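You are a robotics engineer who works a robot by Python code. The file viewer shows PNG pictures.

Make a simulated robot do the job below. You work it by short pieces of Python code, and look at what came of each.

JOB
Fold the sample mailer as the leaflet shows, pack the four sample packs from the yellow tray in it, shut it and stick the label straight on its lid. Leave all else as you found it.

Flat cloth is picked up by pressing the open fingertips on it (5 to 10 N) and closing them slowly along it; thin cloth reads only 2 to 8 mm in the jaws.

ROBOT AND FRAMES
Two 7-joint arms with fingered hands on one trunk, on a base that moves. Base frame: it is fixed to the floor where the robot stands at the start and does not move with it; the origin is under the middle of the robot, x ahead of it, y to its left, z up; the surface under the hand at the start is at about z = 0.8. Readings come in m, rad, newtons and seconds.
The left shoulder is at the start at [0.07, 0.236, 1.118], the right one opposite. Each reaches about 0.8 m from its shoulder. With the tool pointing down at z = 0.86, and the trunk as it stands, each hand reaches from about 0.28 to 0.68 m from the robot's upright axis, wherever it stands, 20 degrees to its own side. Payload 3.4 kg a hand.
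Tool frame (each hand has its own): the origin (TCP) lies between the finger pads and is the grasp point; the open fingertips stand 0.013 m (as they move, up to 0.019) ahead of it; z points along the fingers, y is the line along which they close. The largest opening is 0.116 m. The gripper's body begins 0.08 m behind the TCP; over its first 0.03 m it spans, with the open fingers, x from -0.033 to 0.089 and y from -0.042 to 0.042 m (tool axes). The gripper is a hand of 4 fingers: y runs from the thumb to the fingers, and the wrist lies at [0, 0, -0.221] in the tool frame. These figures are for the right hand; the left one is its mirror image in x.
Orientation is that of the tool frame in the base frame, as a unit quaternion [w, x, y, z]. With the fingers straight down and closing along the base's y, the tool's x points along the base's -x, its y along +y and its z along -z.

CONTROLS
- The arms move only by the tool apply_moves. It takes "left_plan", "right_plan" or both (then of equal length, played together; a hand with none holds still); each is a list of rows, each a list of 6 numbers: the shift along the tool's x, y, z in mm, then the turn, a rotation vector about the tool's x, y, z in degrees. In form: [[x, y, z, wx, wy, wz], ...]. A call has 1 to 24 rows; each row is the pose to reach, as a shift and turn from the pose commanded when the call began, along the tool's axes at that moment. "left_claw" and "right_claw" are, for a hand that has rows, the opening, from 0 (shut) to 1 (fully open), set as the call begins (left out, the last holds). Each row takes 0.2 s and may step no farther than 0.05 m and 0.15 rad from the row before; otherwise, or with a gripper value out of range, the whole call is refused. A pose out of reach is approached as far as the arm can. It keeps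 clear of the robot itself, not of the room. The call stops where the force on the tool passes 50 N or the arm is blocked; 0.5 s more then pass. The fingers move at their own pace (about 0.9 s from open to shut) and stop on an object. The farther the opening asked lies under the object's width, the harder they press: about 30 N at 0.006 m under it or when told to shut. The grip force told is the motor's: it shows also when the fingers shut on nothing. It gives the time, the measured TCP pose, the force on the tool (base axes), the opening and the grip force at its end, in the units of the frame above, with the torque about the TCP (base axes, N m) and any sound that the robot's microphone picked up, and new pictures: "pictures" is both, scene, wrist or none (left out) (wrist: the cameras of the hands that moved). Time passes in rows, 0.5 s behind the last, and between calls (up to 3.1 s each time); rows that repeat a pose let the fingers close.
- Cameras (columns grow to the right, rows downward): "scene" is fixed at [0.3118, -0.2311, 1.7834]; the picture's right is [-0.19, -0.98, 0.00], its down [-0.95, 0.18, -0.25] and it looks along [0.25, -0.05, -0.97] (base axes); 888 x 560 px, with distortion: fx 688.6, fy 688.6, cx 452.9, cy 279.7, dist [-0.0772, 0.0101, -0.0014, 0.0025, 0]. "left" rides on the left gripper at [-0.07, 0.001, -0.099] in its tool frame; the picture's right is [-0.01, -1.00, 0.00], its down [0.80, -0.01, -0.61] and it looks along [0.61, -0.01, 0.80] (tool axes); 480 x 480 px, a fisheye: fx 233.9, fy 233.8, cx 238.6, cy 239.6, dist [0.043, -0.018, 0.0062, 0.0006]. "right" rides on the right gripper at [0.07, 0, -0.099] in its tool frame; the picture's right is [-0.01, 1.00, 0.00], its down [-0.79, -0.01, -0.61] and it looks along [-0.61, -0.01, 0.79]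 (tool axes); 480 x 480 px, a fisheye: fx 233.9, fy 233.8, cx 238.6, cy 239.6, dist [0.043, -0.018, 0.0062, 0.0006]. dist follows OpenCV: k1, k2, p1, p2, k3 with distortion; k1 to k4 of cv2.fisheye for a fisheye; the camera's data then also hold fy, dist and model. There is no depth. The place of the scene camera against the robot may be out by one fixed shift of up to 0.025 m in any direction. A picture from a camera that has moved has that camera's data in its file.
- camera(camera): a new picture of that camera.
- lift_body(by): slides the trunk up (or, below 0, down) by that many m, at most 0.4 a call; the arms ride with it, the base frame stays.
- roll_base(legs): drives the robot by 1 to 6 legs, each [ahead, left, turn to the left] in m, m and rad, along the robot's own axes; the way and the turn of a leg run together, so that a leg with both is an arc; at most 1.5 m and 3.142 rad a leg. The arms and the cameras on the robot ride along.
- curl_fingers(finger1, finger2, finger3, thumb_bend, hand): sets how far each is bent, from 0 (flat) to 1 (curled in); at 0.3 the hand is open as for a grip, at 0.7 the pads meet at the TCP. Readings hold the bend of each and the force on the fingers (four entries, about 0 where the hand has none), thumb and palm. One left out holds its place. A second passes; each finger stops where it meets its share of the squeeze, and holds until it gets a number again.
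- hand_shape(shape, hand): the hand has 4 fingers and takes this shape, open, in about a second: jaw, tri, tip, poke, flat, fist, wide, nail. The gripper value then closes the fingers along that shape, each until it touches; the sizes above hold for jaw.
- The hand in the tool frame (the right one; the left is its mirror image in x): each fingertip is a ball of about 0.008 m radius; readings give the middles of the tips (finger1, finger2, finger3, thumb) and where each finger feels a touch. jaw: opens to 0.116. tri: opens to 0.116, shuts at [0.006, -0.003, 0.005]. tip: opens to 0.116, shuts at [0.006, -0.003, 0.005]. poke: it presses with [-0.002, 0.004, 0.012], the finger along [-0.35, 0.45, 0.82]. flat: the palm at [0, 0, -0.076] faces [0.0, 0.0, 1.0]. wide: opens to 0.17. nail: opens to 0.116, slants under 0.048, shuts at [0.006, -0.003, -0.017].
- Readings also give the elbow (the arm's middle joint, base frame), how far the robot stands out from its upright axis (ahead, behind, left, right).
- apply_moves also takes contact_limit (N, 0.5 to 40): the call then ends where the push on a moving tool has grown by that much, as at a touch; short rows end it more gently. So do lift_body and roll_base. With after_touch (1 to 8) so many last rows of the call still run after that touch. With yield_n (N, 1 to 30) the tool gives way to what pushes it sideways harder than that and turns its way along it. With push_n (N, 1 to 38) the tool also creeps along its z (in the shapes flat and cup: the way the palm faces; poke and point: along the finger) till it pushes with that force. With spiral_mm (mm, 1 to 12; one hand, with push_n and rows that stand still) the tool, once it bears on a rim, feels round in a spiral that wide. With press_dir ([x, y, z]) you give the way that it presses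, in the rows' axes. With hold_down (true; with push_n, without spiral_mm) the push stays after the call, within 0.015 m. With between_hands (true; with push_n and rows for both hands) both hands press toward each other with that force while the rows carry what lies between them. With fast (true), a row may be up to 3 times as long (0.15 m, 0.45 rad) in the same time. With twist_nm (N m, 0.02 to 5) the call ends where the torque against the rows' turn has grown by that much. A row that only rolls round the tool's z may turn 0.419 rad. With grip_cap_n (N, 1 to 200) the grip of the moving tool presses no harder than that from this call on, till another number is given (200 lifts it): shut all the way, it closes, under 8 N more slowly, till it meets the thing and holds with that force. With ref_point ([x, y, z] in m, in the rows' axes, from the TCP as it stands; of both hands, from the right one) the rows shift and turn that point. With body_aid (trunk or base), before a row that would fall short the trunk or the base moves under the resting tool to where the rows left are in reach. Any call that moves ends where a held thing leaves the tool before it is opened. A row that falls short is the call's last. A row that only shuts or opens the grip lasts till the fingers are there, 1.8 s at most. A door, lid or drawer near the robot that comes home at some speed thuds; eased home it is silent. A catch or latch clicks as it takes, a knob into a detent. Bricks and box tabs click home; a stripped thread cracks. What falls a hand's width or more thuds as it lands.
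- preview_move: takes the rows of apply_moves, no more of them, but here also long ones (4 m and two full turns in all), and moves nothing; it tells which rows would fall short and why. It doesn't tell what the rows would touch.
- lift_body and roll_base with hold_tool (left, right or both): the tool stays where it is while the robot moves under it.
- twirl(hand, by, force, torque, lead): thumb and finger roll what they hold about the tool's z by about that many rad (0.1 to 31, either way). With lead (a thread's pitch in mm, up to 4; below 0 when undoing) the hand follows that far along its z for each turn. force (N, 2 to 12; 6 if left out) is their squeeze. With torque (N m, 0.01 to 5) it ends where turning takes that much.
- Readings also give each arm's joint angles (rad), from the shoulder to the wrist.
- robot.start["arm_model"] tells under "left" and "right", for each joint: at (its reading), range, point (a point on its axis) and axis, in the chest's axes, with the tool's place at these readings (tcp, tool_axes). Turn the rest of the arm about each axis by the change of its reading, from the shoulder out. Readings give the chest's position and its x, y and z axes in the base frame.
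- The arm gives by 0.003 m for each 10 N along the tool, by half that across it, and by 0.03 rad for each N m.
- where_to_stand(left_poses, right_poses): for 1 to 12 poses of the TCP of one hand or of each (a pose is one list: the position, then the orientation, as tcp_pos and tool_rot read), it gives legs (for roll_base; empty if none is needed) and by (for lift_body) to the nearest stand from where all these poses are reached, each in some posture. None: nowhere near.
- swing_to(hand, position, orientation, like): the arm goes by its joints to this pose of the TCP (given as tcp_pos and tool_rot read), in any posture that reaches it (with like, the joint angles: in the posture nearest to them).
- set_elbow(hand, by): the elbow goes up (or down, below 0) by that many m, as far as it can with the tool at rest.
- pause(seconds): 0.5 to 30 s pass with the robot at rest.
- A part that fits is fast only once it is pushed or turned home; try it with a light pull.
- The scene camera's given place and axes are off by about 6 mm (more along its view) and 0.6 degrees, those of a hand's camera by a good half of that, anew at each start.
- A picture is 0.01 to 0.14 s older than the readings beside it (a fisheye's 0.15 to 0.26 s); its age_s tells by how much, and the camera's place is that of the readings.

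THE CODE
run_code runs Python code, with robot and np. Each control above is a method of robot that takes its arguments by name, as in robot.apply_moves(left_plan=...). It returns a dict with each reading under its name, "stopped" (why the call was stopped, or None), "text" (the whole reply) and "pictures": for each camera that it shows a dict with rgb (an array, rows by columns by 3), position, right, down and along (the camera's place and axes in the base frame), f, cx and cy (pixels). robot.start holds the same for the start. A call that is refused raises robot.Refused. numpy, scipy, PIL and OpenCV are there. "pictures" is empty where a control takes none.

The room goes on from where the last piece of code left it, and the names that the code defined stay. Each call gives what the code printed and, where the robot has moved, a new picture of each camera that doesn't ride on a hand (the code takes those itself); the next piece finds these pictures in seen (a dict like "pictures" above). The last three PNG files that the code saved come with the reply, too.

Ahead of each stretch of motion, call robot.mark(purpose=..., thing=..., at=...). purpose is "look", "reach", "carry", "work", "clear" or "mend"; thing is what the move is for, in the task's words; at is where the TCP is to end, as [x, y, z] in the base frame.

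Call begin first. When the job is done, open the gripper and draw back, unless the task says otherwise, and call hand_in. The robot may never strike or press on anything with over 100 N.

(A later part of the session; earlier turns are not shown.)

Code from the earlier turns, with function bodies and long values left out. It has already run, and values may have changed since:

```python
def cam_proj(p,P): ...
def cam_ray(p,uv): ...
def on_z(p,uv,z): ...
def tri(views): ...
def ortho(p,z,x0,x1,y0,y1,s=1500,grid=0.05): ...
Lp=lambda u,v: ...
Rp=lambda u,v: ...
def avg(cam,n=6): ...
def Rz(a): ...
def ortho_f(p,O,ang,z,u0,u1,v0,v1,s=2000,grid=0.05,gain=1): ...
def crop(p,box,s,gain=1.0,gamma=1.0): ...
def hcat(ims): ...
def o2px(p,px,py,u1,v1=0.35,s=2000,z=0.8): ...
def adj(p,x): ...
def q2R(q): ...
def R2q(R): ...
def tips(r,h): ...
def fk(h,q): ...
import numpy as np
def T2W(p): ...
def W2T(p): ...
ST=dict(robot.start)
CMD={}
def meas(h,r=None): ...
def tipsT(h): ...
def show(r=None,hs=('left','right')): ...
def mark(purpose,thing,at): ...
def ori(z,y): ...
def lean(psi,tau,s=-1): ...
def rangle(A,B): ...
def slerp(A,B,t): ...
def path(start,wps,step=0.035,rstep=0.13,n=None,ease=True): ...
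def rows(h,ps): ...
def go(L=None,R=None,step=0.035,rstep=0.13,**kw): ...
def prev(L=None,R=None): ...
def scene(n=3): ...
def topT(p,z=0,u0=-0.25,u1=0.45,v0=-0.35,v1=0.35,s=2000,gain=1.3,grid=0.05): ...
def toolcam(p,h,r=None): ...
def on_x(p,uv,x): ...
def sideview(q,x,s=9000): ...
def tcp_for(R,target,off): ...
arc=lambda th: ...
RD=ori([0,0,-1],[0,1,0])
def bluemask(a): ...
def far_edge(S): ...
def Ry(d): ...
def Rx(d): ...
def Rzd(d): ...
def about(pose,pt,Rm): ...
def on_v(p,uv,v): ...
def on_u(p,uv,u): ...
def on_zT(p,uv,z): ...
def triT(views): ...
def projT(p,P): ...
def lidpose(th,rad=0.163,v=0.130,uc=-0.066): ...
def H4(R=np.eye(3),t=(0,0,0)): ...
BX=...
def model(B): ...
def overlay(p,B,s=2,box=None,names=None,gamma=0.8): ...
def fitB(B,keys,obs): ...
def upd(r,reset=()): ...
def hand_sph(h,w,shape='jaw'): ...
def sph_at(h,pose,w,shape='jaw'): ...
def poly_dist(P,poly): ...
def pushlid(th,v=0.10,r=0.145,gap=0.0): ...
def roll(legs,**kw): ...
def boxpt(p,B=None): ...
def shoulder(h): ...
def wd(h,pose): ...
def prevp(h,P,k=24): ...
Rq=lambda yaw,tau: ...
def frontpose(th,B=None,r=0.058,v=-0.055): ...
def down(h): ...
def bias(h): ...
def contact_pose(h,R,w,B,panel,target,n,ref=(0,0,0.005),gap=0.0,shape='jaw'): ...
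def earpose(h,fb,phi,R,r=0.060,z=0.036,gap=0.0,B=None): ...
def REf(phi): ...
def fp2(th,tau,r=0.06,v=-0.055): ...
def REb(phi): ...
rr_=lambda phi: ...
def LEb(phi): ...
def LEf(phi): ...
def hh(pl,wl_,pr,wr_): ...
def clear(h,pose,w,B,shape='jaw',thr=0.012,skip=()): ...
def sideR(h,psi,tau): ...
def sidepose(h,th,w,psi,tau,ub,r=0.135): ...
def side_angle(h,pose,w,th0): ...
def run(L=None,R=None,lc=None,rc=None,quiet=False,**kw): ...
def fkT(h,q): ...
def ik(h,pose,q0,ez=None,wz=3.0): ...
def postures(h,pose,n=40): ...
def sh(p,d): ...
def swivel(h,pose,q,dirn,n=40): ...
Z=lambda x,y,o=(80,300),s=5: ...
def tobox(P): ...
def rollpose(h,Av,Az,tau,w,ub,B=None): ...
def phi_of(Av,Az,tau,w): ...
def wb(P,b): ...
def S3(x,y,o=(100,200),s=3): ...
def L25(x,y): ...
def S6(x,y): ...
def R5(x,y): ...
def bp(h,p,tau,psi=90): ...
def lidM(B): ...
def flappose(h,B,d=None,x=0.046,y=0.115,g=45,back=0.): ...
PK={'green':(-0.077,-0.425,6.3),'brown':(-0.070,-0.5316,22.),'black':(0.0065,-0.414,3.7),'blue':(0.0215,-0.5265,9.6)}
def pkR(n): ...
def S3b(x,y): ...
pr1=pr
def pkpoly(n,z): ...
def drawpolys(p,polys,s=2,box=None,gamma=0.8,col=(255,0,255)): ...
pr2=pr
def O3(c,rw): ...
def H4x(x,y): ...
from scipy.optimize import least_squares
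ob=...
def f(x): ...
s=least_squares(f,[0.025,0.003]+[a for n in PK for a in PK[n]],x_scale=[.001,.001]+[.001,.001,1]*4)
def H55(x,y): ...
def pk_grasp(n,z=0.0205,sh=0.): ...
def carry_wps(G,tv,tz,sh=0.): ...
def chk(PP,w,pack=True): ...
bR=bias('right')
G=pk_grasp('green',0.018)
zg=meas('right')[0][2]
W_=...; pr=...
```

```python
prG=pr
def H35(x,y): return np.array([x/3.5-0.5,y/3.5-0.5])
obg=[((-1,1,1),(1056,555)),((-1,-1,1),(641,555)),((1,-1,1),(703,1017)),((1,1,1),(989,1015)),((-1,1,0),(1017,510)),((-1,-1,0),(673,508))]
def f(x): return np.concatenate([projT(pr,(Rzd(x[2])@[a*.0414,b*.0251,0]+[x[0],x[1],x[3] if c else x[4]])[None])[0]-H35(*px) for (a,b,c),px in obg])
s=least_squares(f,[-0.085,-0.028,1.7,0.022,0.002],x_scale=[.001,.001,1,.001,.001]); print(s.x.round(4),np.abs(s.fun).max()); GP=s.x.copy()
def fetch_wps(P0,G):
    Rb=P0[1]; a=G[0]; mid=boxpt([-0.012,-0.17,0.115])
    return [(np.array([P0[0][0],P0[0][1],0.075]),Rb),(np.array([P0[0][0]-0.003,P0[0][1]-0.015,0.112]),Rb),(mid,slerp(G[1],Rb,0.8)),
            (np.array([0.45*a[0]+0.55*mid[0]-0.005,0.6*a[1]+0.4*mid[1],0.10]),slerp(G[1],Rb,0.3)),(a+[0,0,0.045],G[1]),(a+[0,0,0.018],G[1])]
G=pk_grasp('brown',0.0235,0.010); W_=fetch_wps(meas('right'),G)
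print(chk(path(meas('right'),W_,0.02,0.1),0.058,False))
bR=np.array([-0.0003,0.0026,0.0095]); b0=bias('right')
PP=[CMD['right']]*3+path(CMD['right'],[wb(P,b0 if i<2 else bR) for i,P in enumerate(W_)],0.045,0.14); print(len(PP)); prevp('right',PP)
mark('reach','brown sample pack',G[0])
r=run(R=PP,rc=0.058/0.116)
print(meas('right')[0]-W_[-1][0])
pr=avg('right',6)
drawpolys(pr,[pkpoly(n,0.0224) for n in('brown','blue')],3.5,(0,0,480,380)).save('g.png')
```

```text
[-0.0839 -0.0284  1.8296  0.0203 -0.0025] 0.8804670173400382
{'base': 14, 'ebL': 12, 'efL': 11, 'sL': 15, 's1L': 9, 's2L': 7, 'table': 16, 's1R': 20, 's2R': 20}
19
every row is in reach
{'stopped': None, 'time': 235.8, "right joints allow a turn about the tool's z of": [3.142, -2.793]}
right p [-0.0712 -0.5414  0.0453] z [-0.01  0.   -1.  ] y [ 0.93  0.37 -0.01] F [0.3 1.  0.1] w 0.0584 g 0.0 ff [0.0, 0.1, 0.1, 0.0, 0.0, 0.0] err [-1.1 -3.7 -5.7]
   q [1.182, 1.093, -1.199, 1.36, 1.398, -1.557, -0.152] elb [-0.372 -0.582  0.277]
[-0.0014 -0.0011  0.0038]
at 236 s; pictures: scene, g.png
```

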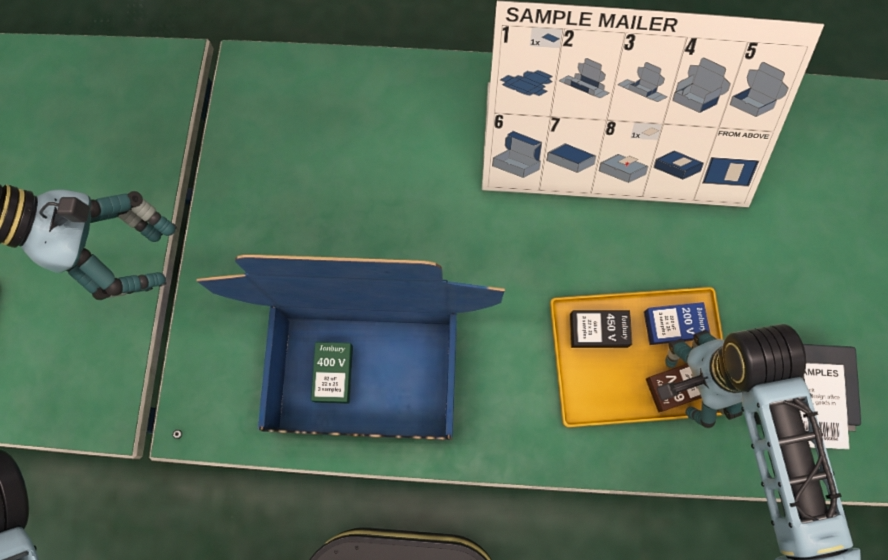

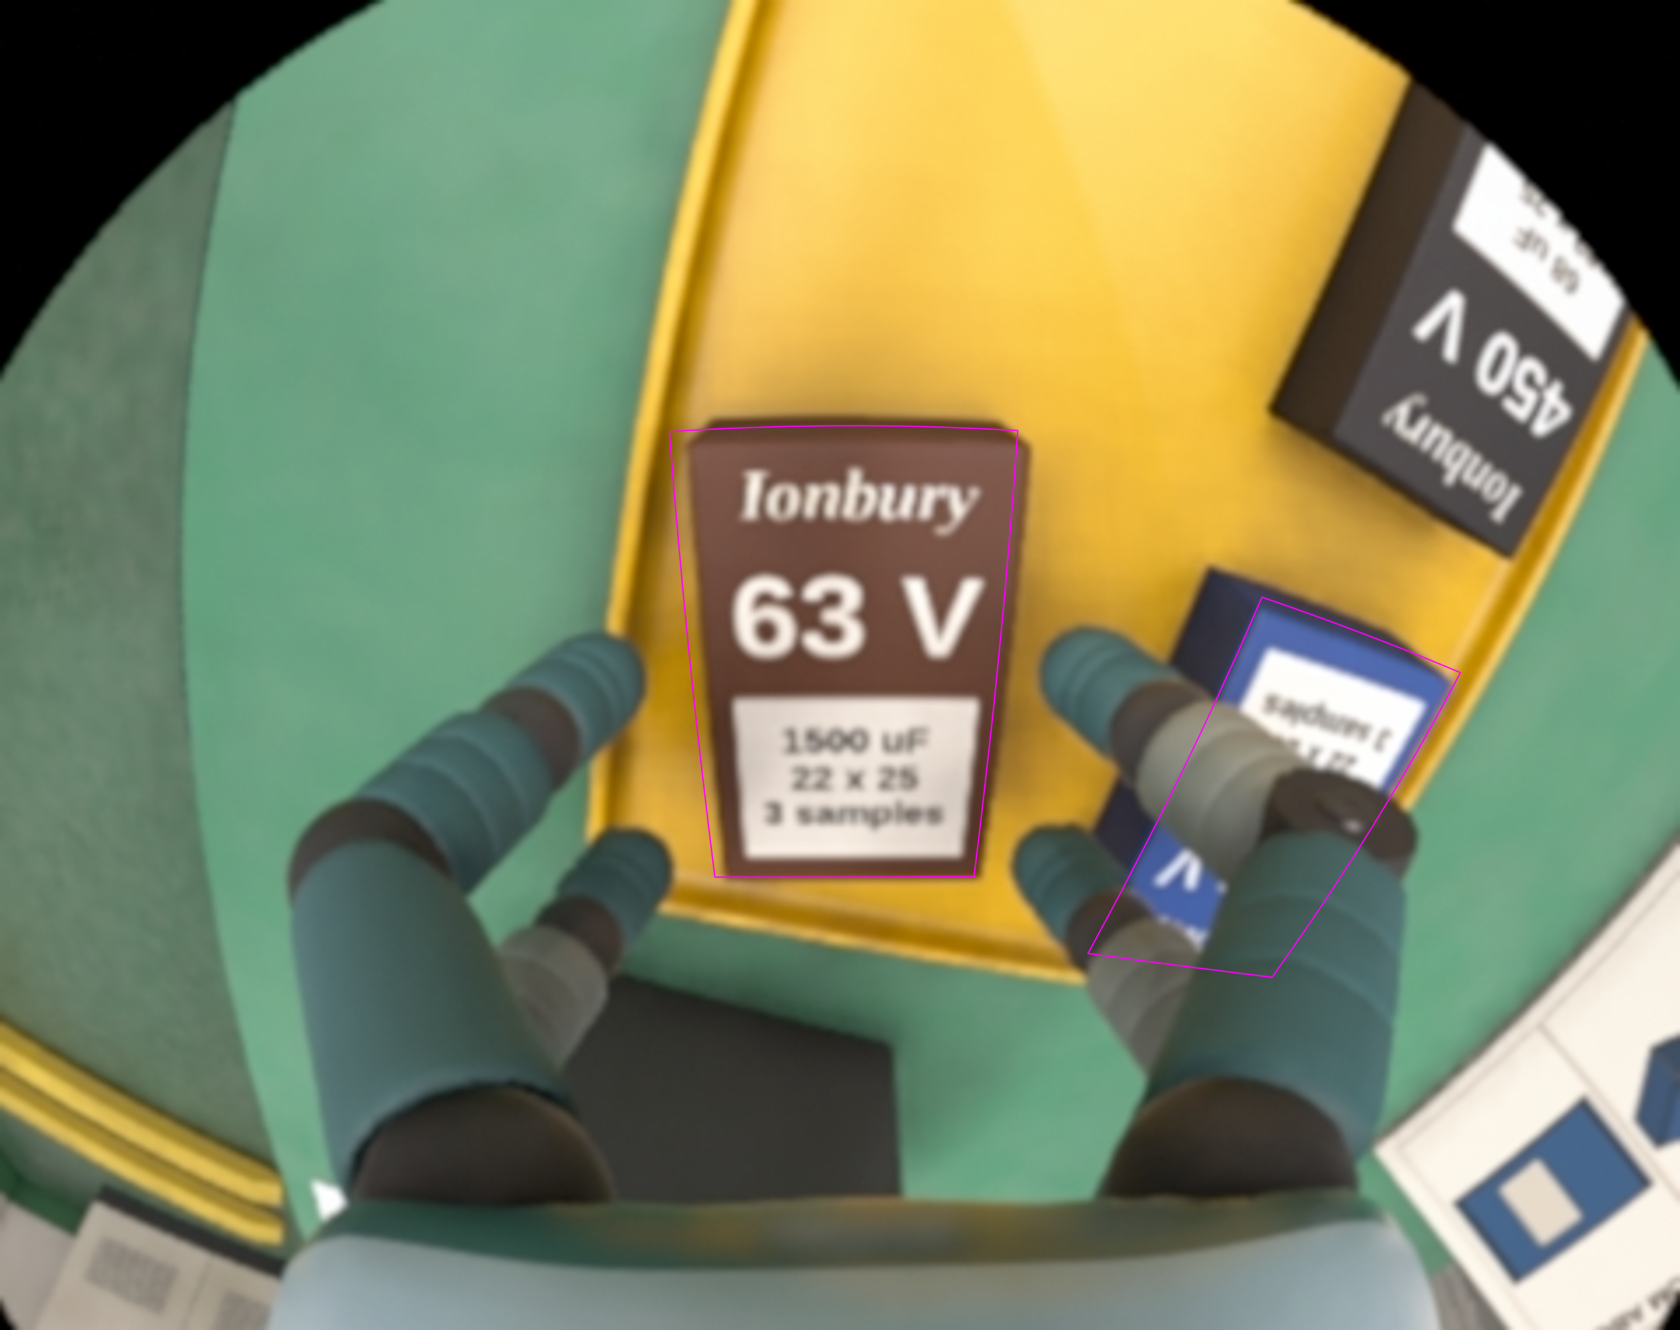

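```python
bR=bias('right'); G=pk_grasp('brown',0.021,0.010); G=(G[0]+G[1][:,1]*0.003,G[1])
r=go(R=[wb(G,bR)],step=0.008,contact_limit=5)
print(tipsT('right').round(4))
r=run(R=[CMD['right']]*3,rc=0,grip_cap_n=12)
print(tipsT('right').round(4),ST.get('right_touch'))
zg=meas('right')[0][2]
if 0.04<ST['right_gripper_width']<0.056:
    W_=carry_wps(G,-0.043,zg+0.001,0.010); print(chk(path(G,W_,0.02,0.1),0.05))
    mark('carry','brown sample pack',W_[-1][0])
    bB=np.array([0.0005,-0.0005,0.0105])
    PP=path(CMD['right'],[wb(P,bias('right') if i<2 else bB) for i,P in enumerate(W_)],0.04,0.14); print(len(PP))
    r=run(R=PP)
    print(tobox(meas('right')[0]).round(4))
    pr=avg('right',8)
    crop(pr,(0,0,480,400),3.5,gamma=0.65).save('g.png')
```

```text
{'stopped': None, 'time': 237.4, "right joints allow a turn about the tool's z of": [3.142, -2.793]}
right p [-0.0653 -0.5372  0.0179] z [-0.01  0.   -1.  ] y [ 0.93  0.37 -0.  ] F [ 0.   0.  -0.2] w 0.0585 g 0.1 ff [0.0, 0.0, 0.1, 0.0, 0.2, 0.0] err [ 0.7 -1.7 -8.8]
   q [1.141, 1.052, -1.211, 1.311, 1.375, -1.501, -0.162] elb [-0.371 -0.578  0.268]
[[-0.0375 -0.5055  0.013 ]
 [-0.0231 -0.5403  0.0138]
 [-0.0922 -0.5685  0.0136]
 [-0.1062 -0.535   0.0132]]
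{'stopped': None, 'time': 238.4, "right joints allow a turn about the tool's z of": [3.142, -2.793]}
right p [-0.065  -0.5374  0.0175] z [-0. -0. -1.] y [ 0.93  0.37 -0.  ] F [-0.   0.8  0.2] w 0.0465 g 12.1 ff [10.0, 9.9, 9.5, 0.0, 10.4, 0.0] err [ 1.  -1.9 -9.2]
   q [1.141, 1.052, -1.211, 1.311, 1.375, -1.501, -0.161] elb [-0.369 -0.577  0.268]
[[-0.0422 -0.5081  0.0139]
 [-0.0292 -0.5432  0.0135]
 [-0.0875 -0.5663  0.0127]
 [-0.0999 -0.5315  0.0139]] [[0.0192, 0.0263, 0.0043], [-0.0179, 0.0263, 0.0035], [-0.0197, -0.0262, 0.0056], [0.0195, -0.0251, 0.0035]]
{'table': 5, 'lid': 16, 'ebR': 16, 's1R': 14, 's2R': 13, 'base': 3, 'efR': 17}
16
{'stopped': None, 'time': 242.2, "right joints allow a turn about the tool's z of": [3.665, -2.443]}
right p [-0.0716 -0.1204  0.0174] z [-0.01 -0.   -1.  ] y [-0.04  1.   -0.  ] F [-1.   0.5 -0.8] w 0.0462 g 12.2 ff [10.2, 10.3, 9.9, 0.0, 10.7, 0.0] err [ -1.5  -2.3 -11.6]
   q [1.271, 0.159, -1.407, 1.225, 1.258, -1.58, -0.574] elb [-0.252 -0.369  0.25 ]
[ 0.0129 -0.0458  0.0174]
at 242 s; pictures: scene, g.png
```

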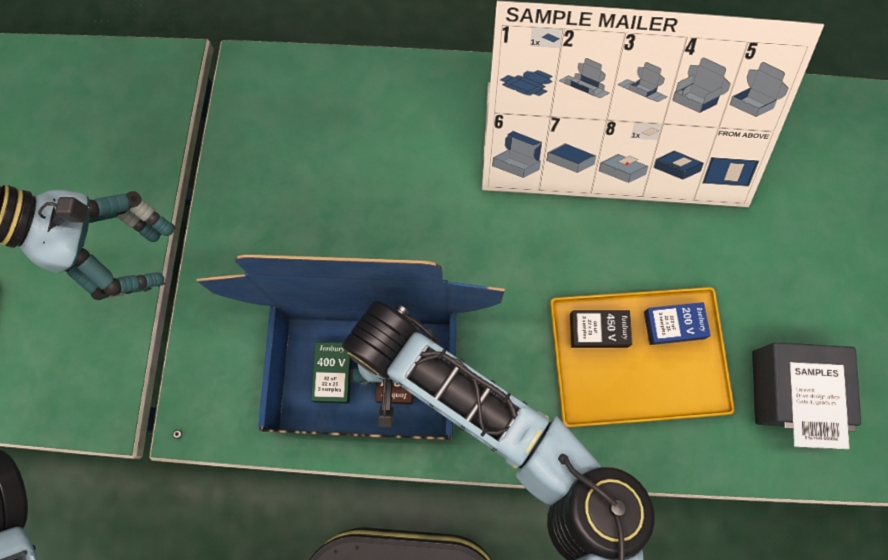

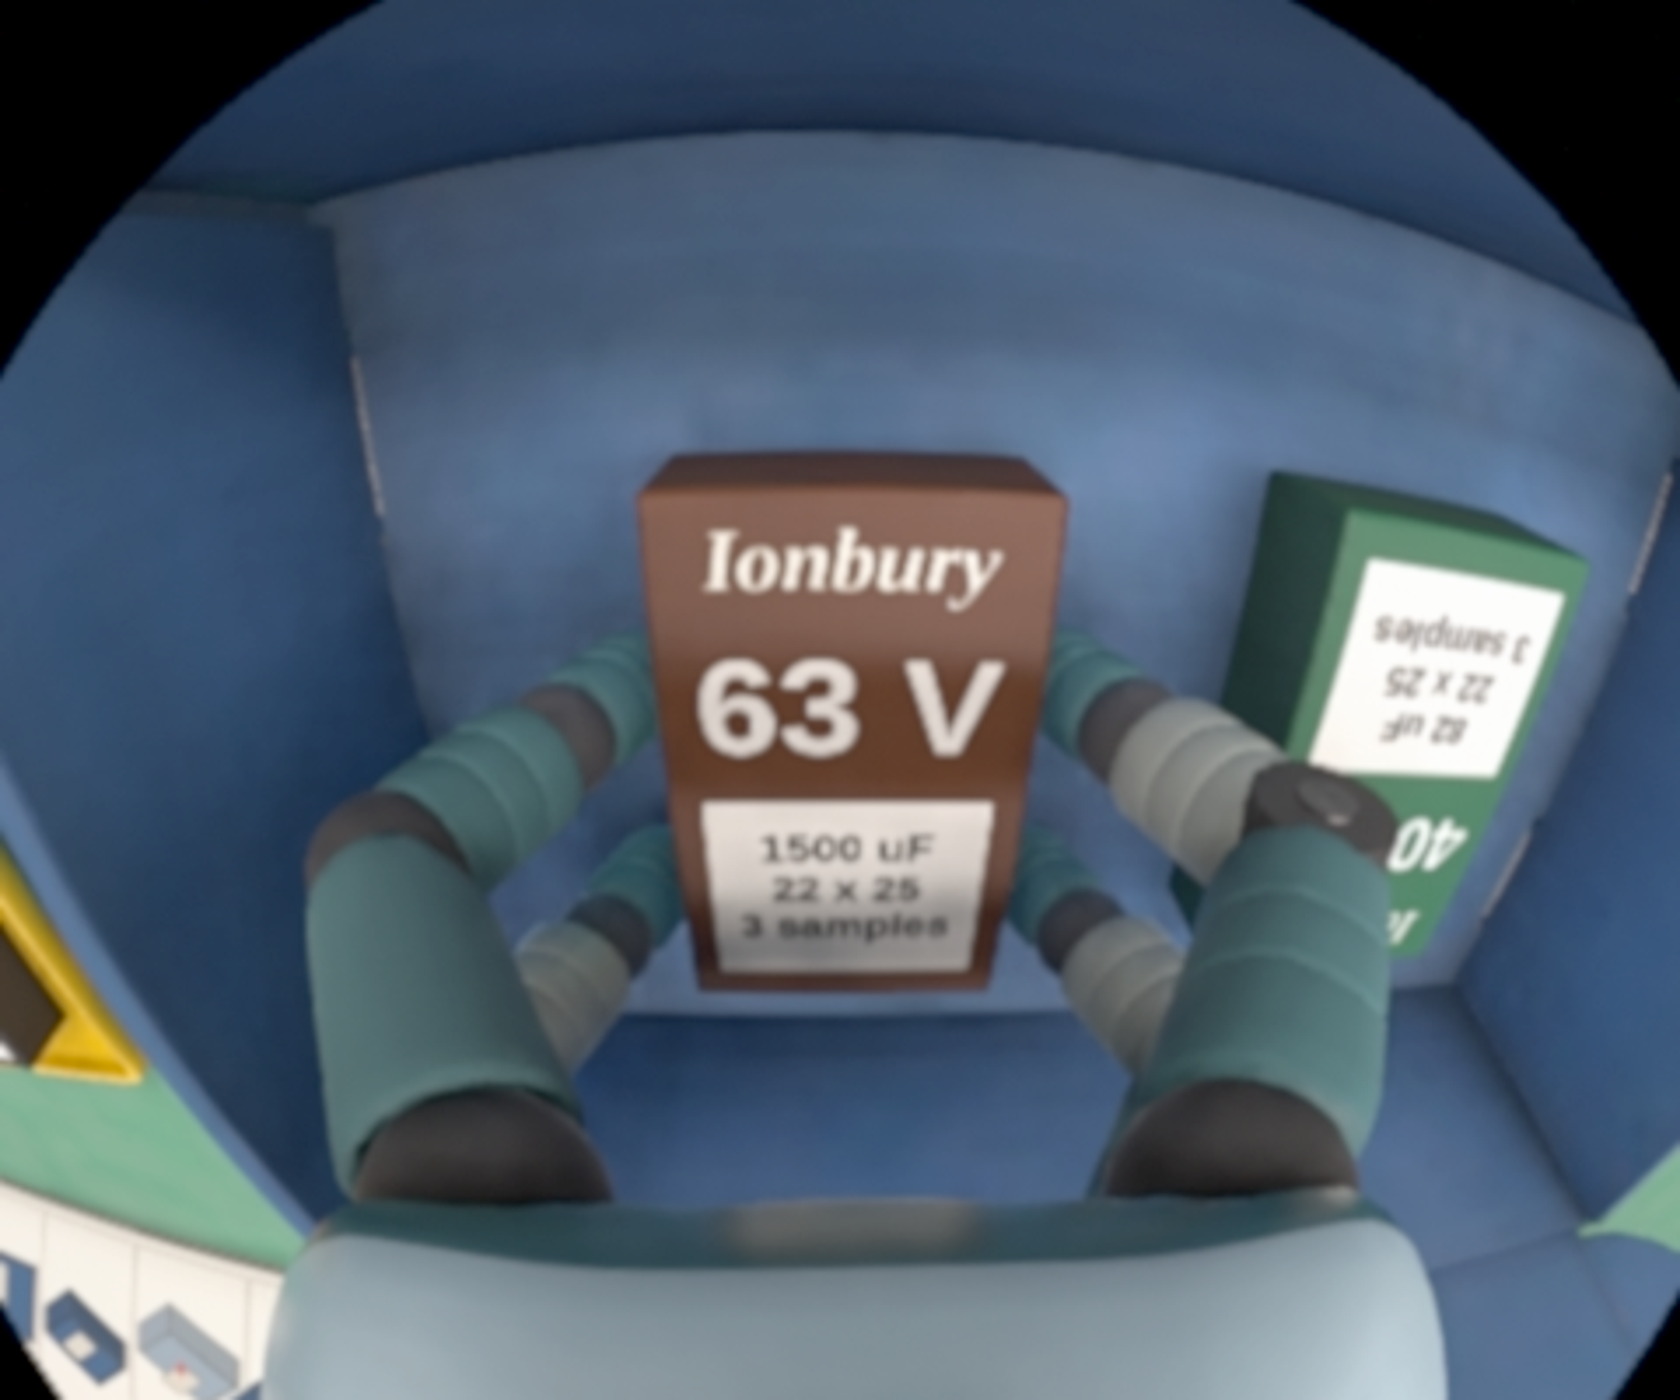

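```python
prB=pr
from PIL import ImageOps
a=crop(prG,(352,100,392,185),11,gamma=0.55); b=ImageOps.mirror(crop(prB,(86,82,126,167),11,gamma=0.55))
c=ImageOps.mirror(crop(prG,(0,130,40,215),11,gamma=0.55)); d=crop(prB,(440,115,480,200),11,gamma=0.55)
hcat([a,b,d,c]).save('g.png')
print(tobox(W2T(prG['position'])),tobox(W2T(prB['position'])))
```

```text
[-0.0669  0.0455  0.1157] [-0.056  -0.0466  0.1161]
at 242 s; pictures: g.png
```

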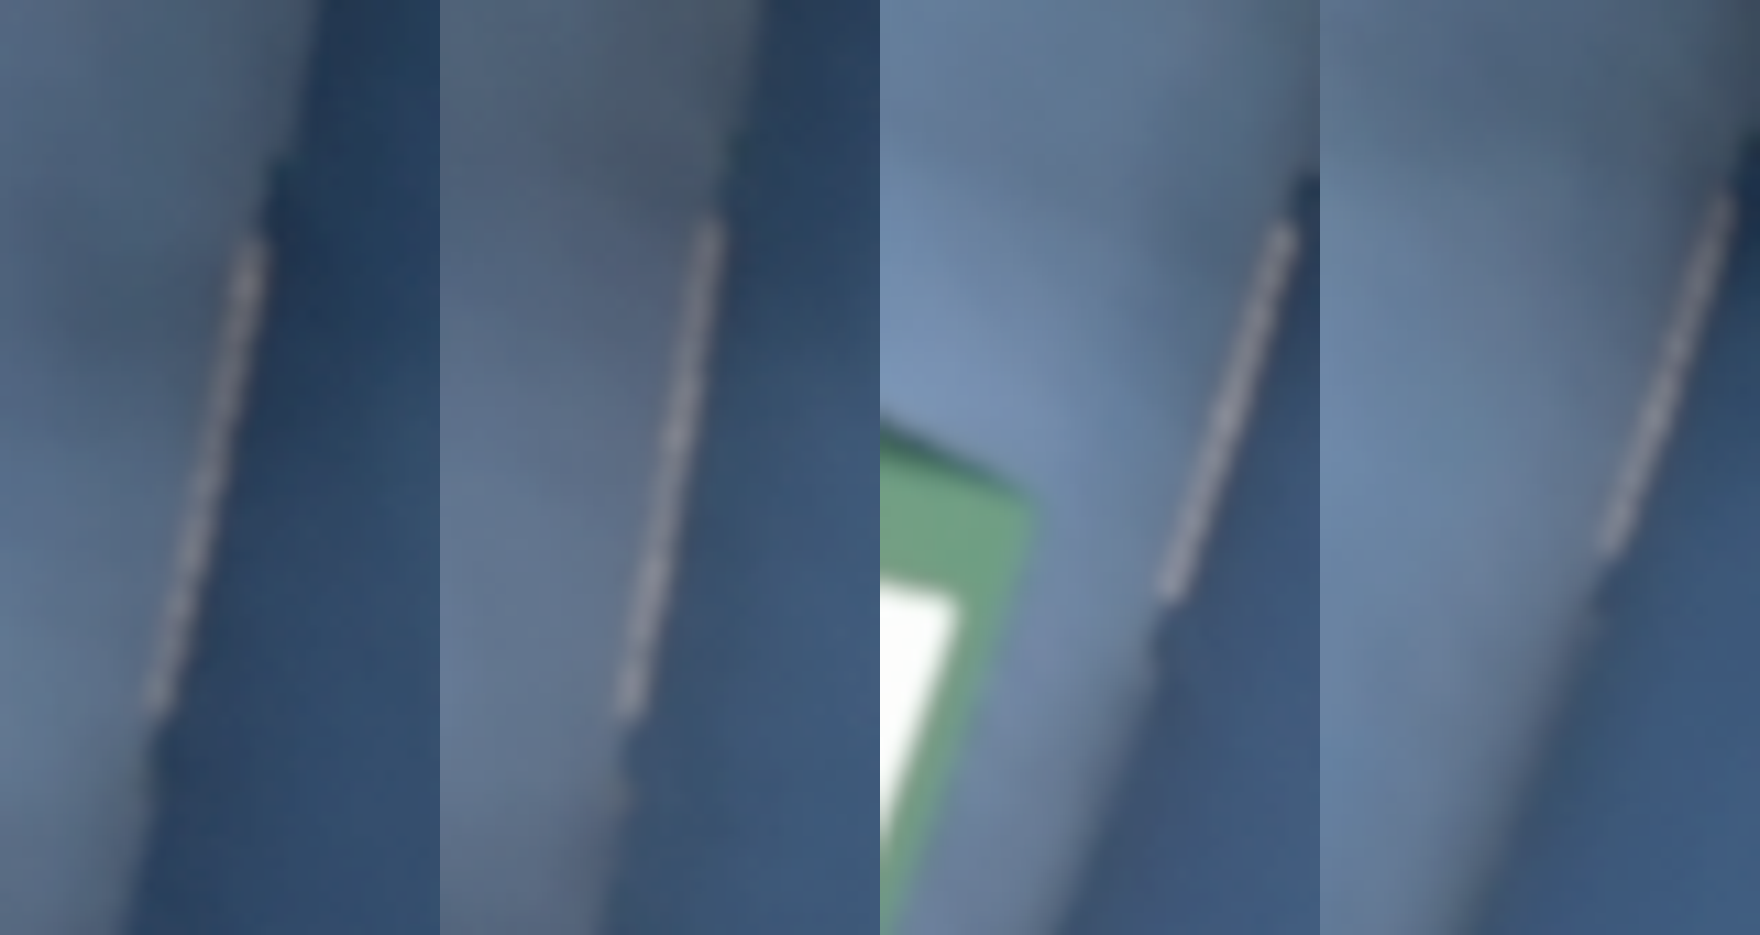

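```python
BP=boxpt([0.0129-0.010,-0.0458,0])
G=pk_grasp('black',0.0205); W_=fetch_wps(meas('right'),G)
print(chk(path(meas('right'),W_,0.02,0.1),0.058,False))
bR=np.array([-0.0003,0.002,0.008]); b0=bias('right')
p,Rr=CMD['right']
PP=[(p+[0,0,-0.001],Rr)]*3+path(CMD['right'],[wb(P,b0 if i<2 else bR) for i,P in enumerate(W_)],0.045,0.14); print(len(PP)); prevp('right',PP)
mark('reach','black sample pack',G[0])
r=run(R=PP,rc=0.058/0.116)
print(meas('right')[0]-W_[-1][0])
pr=avg('right',6)
drawpolys(pr,[pkpoly(n,0.0215) for n in('black','blue')],3.5,(0,0,480,380)).save('g.png')
```

```text
{'base': 14, 'lid': 16, 'tuck': 19, 'ebR': 12, 'efR': 13, 'sR': 16, 's1R': 11, 's2R': 9, 'table': 16}
19
every row is in reach
{'stopped': None, 'time': 246.5, "right joints allow a turn about the tool's z of": [2.793, -3.316]}
right p [ 0.0012 -0.4135  0.038 ] z [-0.01 -0.   -1.  ] y [ 1.    0.06 -0.01] F [-0.3  0.5 -0.2] w 0.0577 g 0.1 ff [0.1, 0.1, 0.0, 0.0, 0.1, 0.0] err [-0.4 -1.2 -8.5]
   q [1.278, 0.672, -1.246, 1.105, 1.304, -1.593, 0.325] elb [-0.292 -0.503  0.263]
[-0.0007  0.0008 -0.0005]
at 247 s; pictures: scene, g.png
```

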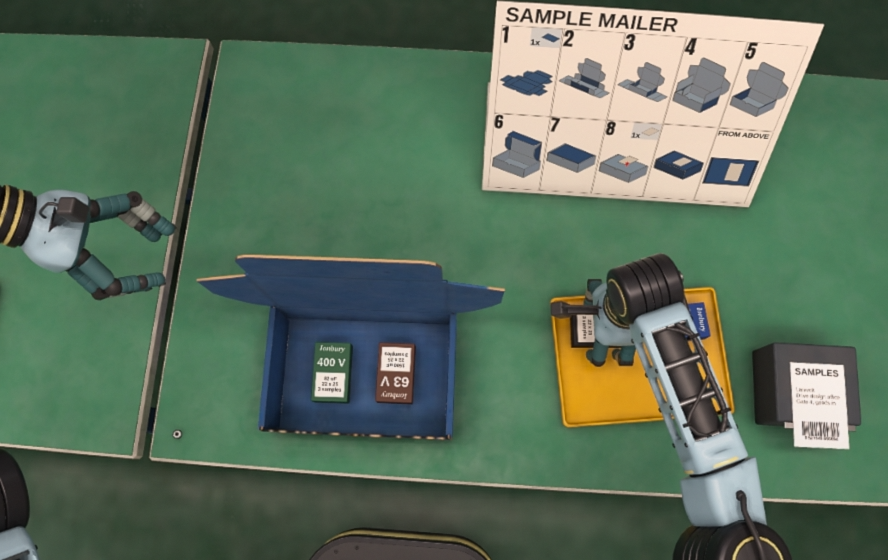

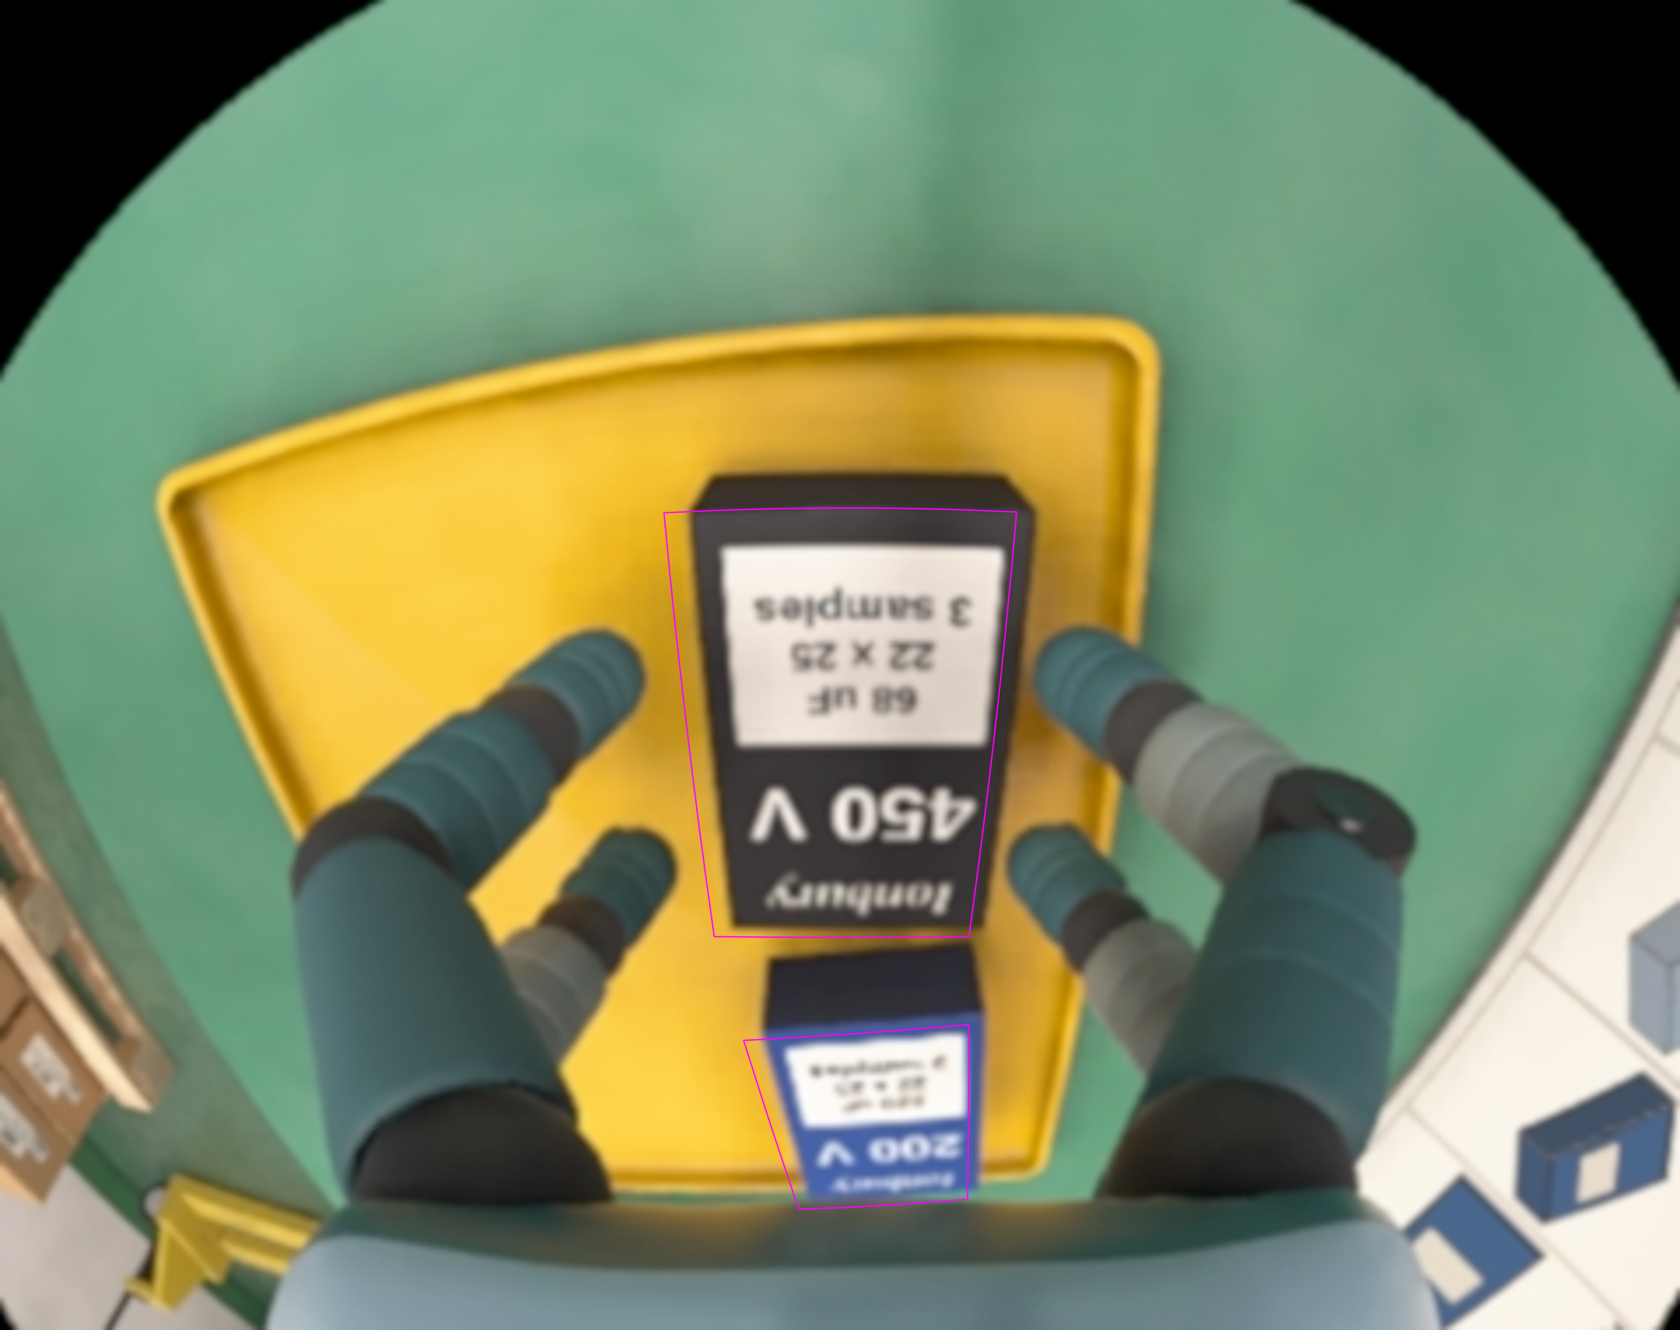

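```python
PK['black']=(PK['black'][0]+0.003,PK['black'][1],PK['black'][2]); PK['blue']=(PK['blue'][0]+0.0038,PK['blue'][1]+0.0005,PK['blue'][2])
bR=bias('right'); G=pk_grasp('black',0.020); G=(G[0]-G[1][:,1]*0.0008,G[1])
r=go(R=[wb(G,bR)],step=0.008,contact_limit=5)
r=run(R=[CMD['right']]*3,rc=0,grip_cap_n=12)
print(tipsT('right').round(4),ST.get('right_touch'))
zg=meas('right')[0][2]
if 0.04<ST['right_gripper_width']<0.056:
    W_=carry_wps(G,0.047,zg+0.0215+0.0005,-0.0015); print(chk(path(G,W_,0.02,0.1),0.05))
    mark('carry','black sample pack',W_[-1][0])
    bB=np.array([0.0008,-0.0018,0.0109])
    PP=path(CMD['right'],[wb(P,bias('right') if i<2 else bB) for i,P in enumerate(W_)],0.04,0.14); print(len(PP))
    r=run(R=PP)
    print(tobox(meas('right')[0]).round(4))
    pr=avg('right',8)
    overlay(pr,BX,3.5,(0,0,480,400),names=['s1L','s1R'],gamma=0.65).save('g.png')
```

```text
{'stopped': None, 'time': 247.8, "right joints allow a turn about the tool's z of": [2.793, -3.316]}
right p [ 0.0058 -0.4156  0.0185] z [-0.01 -0.   -1.  ] y [ 1.    0.06 -0.01] F [0.  1.4 0.3] w 0.0577 g 0.1 ff [0.1, 0.1, 0.0, 0.0, 0.0, 0.0] err [  1.2  -2.5 -10. ]
   q [1.253, 0.642, -1.251, 1.044, 1.288, -1.552, 0.295] elb [-0.291 -0.493  0.255]
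{'stopped': None, 'time': 248.8, "right joints allow a turn about the tool's z of": [2.793, -3.316]}
right p [ 0.006  -0.4155  0.0183] z [-0.01 -0.   -1.  ] y [ 1.    0.06 -0.01] F [ 0.8 -0.5 -0.4] w 0.0466 g 12.7 ff [9.8, 9.6, 9.6, 0.0, 9.6, 0.1] err [  1.5  -2.4 -10.2]
   q [1.253, 0.641, -1.251, 1.042, 1.288, -1.552, 0.295] elb [-0.291 -0.493  0.255]
[[ 0.0367 -0.395   0.0135]
 [ 0.0381 -0.4324  0.0145]
 [-0.0241 -0.4363  0.0128]
 [-0.0266 -0.3991  0.0149]] [[0.0189, 0.0255, 0.0045], [-0.0188, 0.0262, 0.0039], [-0.0192, -0.0246, 0.0047], [0.0192, -0.0249, 0.0034]]
{'table': 19, 's1L': 9, 's2L': 9, 'ebL': 15, 'efL': 15, 'sL': 17}
18
{'stopped': None, 'time': 253.0, "right joints allow a turn about the tool's z of": [3.665, -2.443]}
right p [-0.0845 -0.0294  0.0425] z [-0.01 -0.   -1.  ] y [-0.04  1.   -0.  ] F [-0.8  1.7  0.8] w 0.0462 g 11.8 ff [9.9, 10.3, 10.0, 0.1, 9.9, 0.0] err [-0.5  0.5 -8.7]
   q [1.361, -0.15, -1.436, 0.949, 1.309, -1.585, -0.527] elb [-0.255 -0.284  0.272]
[0.0028 0.0457 0.0425]
at 253 s; pictures: scene, g.png
```

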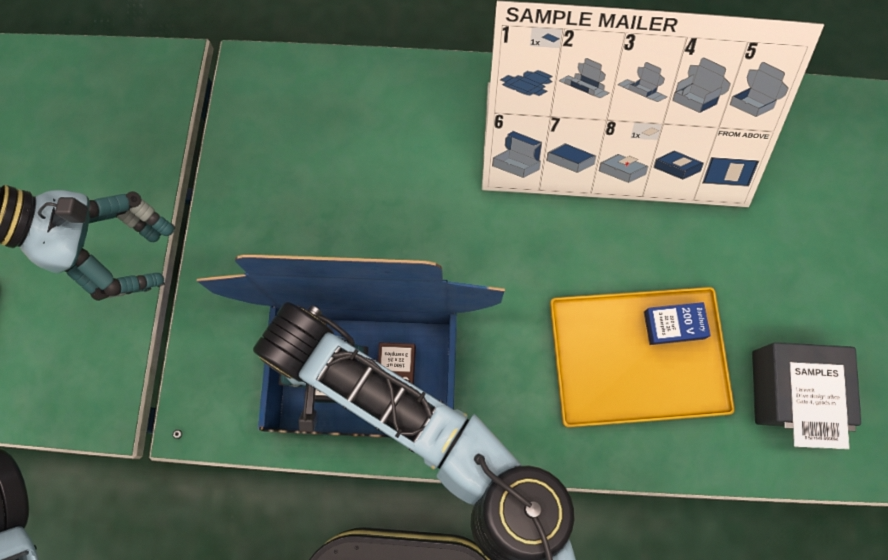

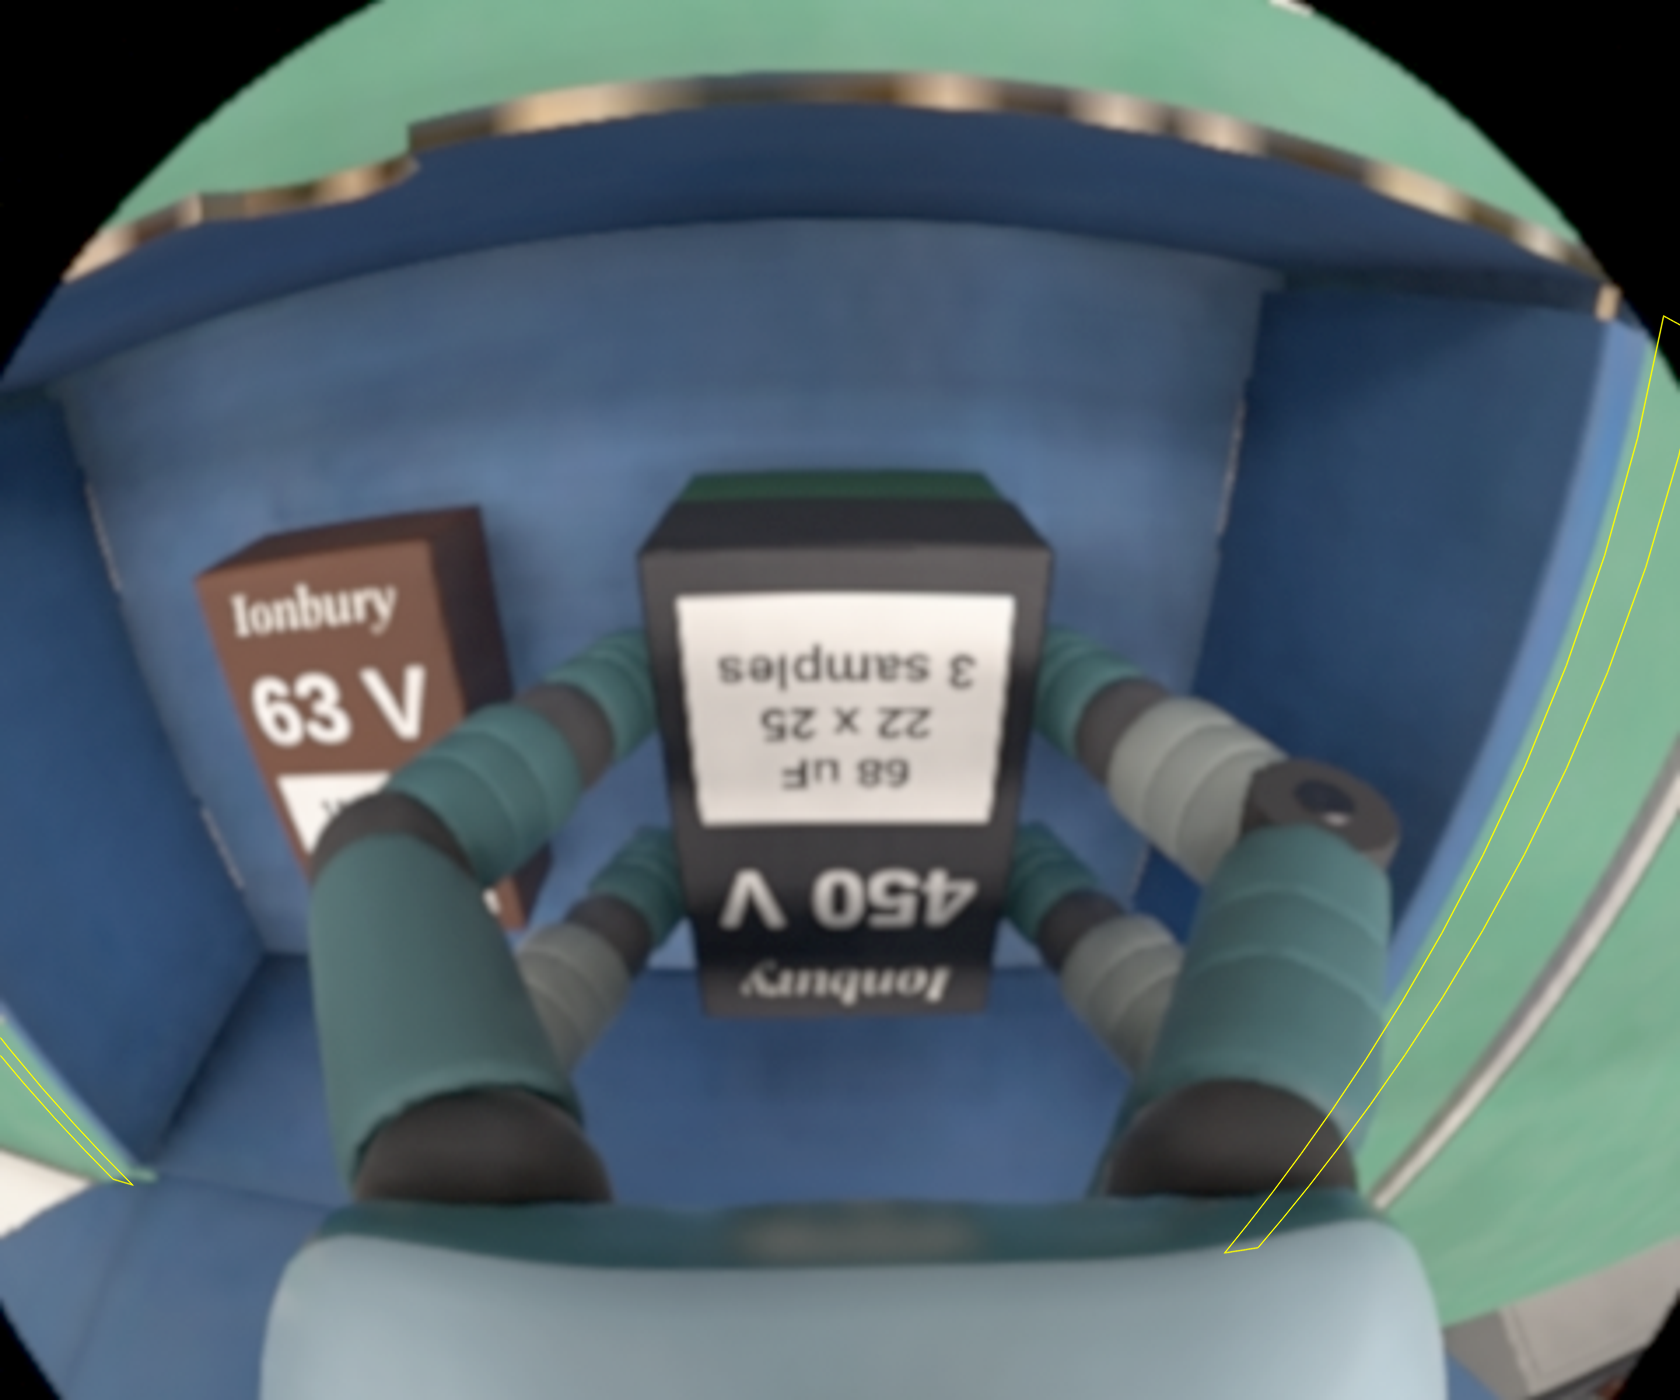

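```python
b0=bias('right'); Rb=CMD['right'][1]; p=CMD['right'][0]
A=(boxpt([0.002,0.1155-0.037,0.103]),Rb)
W_=[(boxpt([0.003,0.046,0.085]),Rb),(boxpt([0.002,0.055,0.106]),Rb),A]
print(hh(meas('left'),0.044,A,0.058),chk(path(meas('right'),W_,0.01,0.1),0.058,False))
PP=[(p+[0,0,-0.001],Rb)]*3+path(CMD['right'],[wb(P,b0) for P in W_],0.025,0.14); prevp('right',PP)
mark('work','mailer left side wall (press its tabs home)',A[0]-[0,0,0.01])
r=run(R=PP,rc=0.058/0.116)
print(tobox(tipsT('right')).round(4))
e=tobox(tipsT('right'))[:2,1].mean()-0.1155; p=CMD['right'][0]-Rzd(BX['a'])@[0,e,0]
r=run(R=[(p+[0,0,-z],Rb) for z in np.arange(0.004,0.024,0.003)],contact_limit=16)
print(tobox(tipsT('right')).round(4),ST['right_fingertips'],ST.get('right_touch'))
```

```text
0.09 {'ebL': 18, 'efL': 18, 'sL': 13, 's1L': 9, 's2L': 9}
every row is in reach
{'stopped': None, 'time': 255.8, "right joints allow a turn about the tool's z of": [3.665, -2.443]}
right p [-0.086   0.002   0.1012] z [-0.01 -0.   -1.  ] y [-0.03  1.   -0.  ] F [-0.2  0.7 -0.4] w 0.057 g 0.0 ff [0.0, 0.1, 0.0, 0.0, 0.0, 0.0] err [ -0.3  -0.9 -10.5]
   q [1.468, -0.29, -1.36, 0.789, 1.333, -1.674, -0.552] elb [-0.258 -0.248  0.301]
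[[-0.0167  0.1139  0.0973]
 [ 0.0212  0.1142  0.097 ]
 [ 0.0214  0.0416  0.0962]
 [-0.0164  0.0409  0.0975]]
{'stopped': None, 'time': 258.0, "right joints allow a turn about the tool's z of": [3.665, -2.443]}
right p [-0.088   0.0021  0.0804] z [-0.01  0.   -1.  ] y [-0.03  1.    0.  ] F [ 0.5 -2.   0.8] w 0.057 g 0.0 ff [0.5, 1.2, 0.1, 0.1, 0.0, 0.1] err [-2.2 -2.3 -9.3]
   q [1.424, -0.279, -1.379, 0.812, 1.312, -1.642, -0.541] elb [-0.26  -0.251  0.289]
[[-0.0183  0.1139  0.0756]
 [ 0.0185  0.1129  0.0748]
 [ 0.0195  0.0418  0.0753]
 [-0.0184  0.0411  0.0766]] [[0.0183, 0.0367, 0.005], [-0.0185, 0.0356, 0.0055], [-0.0192, -0.0355, 0.0049], [0.0187, -0.0361, 0.0039]] [[0.018, 0.0462, 0.0026], [-0.0187, 0.0458, 0.0018], None, None]
at 258 s; pictures: scene
```

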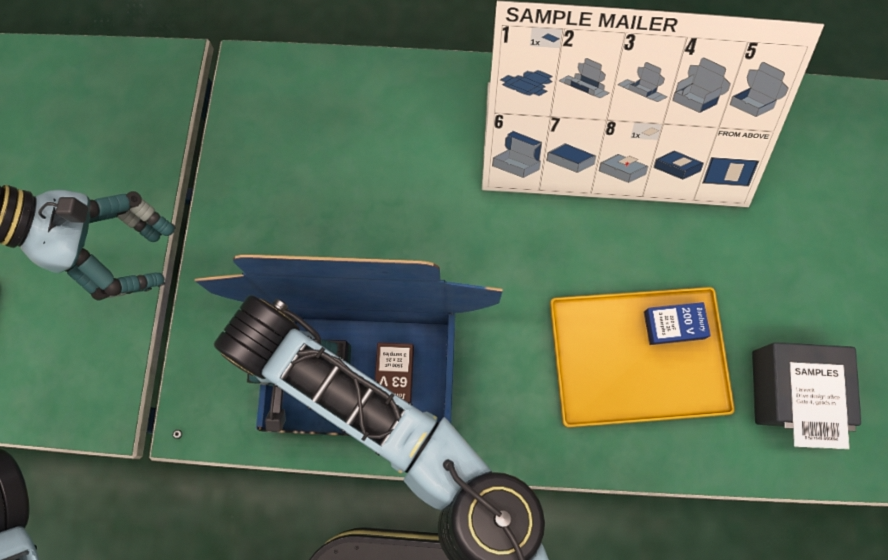

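```python
p,Rb=CMD['right']; ev=Rzd(BX['a'])@[0,1.,0]; print(tobox(meas('right')[0]),tobox(p))
mark('mend','mailer left side wall (press its tabs home)',meas('right')[0]+ev*0.009+[0,0,0.01])
p1=p+[0,0,0.021]+ev*0.0075
r=run(R=[(p+[0,0,0.008],Rb),(p+[0,0,0.017],Rb),(p1,Rb),(p1,Rb)])
print(tobox(tipsT('right')).round(4))
e=tobox(tipsT('right'))[:2,1].mean()-0.1235; p=CMD['right'][0]-ev*e
r=run(R=[(p+[0,0,-z],Rb) for z in np.arange(0.003,0.022,0.003)],contact_limit=20)
print(tobox(tipsT('right')).round(4),ST['right_fingertips'],ST.get('right_touch'))
pr=avg('right',6); crop(pr,(0,0,480,400),3,gamma=0.65).save('g.png')
```

```text
[0.0002 0.0772 0.0804] [0.0025 0.0794 0.0897]
{'stopped': None, 'time': 259.1, "right joints allow a turn about the tool's z of": [3.491, -2.443]}
right p [-0.0879  0.0106  0.1013] z [-0.01 -0.   -1.  ] y [-0.03  1.   -0.  ] F [0.2 0.4 0.1] w 0.0574 g 0.1 ff [0.0, 0.0, 0.0, 0.1, 0.1, 0.0] err [-1.9 -1.3 -9.4]
   q [1.466, -0.328, -1.351, 0.745, 1.321, -1.672, -0.56] elb [-0.265 -0.239  0.304]
[[-0.0179  0.1224  0.0964]
 [ 0.0191  0.1244  0.096 ]
 [ 0.0198  0.0503  0.0963]
 [-0.0181  0.0496  0.0977]]
{'stopped': "stopped in row 7 (right hand): the force on the tool changed by as much as was asked; the commanded pose now lies on the row's line, as far along as the tool got", 'time': 261.1, "right joints allow a turn about the tool's z of": [3.491, -2.443], 'heard': 'click, click', 'stopped in row 7 (right hand)': "the force on the tool changed by as much as was asked; the commanded pose now lies on the row's line, as far along as the tool got"}
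right p [-0.0864  0.0116  0.0922] z [-0.    0.02 -1.  ] y [-0.03  1.    0.02] F [0.1 0.9 3.6] w 0.057 g 0.1 ff [1.7, 2.5, 0.1, 0.1, 0.0, 0.0] err [0. 0. 0.]
   q [1.443, -0.311, -1.347, 0.77, 1.307, -1.648, -0.555] elb [-0.265 -0.244  0.297]
[[-0.0164  0.1234  0.0879]
 [ 0.0217  0.1236  0.0882]
 [ 0.0213  0.0514  0.0866]
 [-0.0166  0.0506  0.0877]] [[0.0183, 0.0367, 0.005], [-0.0198, 0.0367, 0.0046], [-0.0192, -0.0355, 0.0049], [0.0187, -0.0361, 0.0039]] [[0.0179, 0.041, 0.0137], [-0.0185, 0.0411, 0.0137], None, None]
at 261 s; pictures: scene, g.png
```

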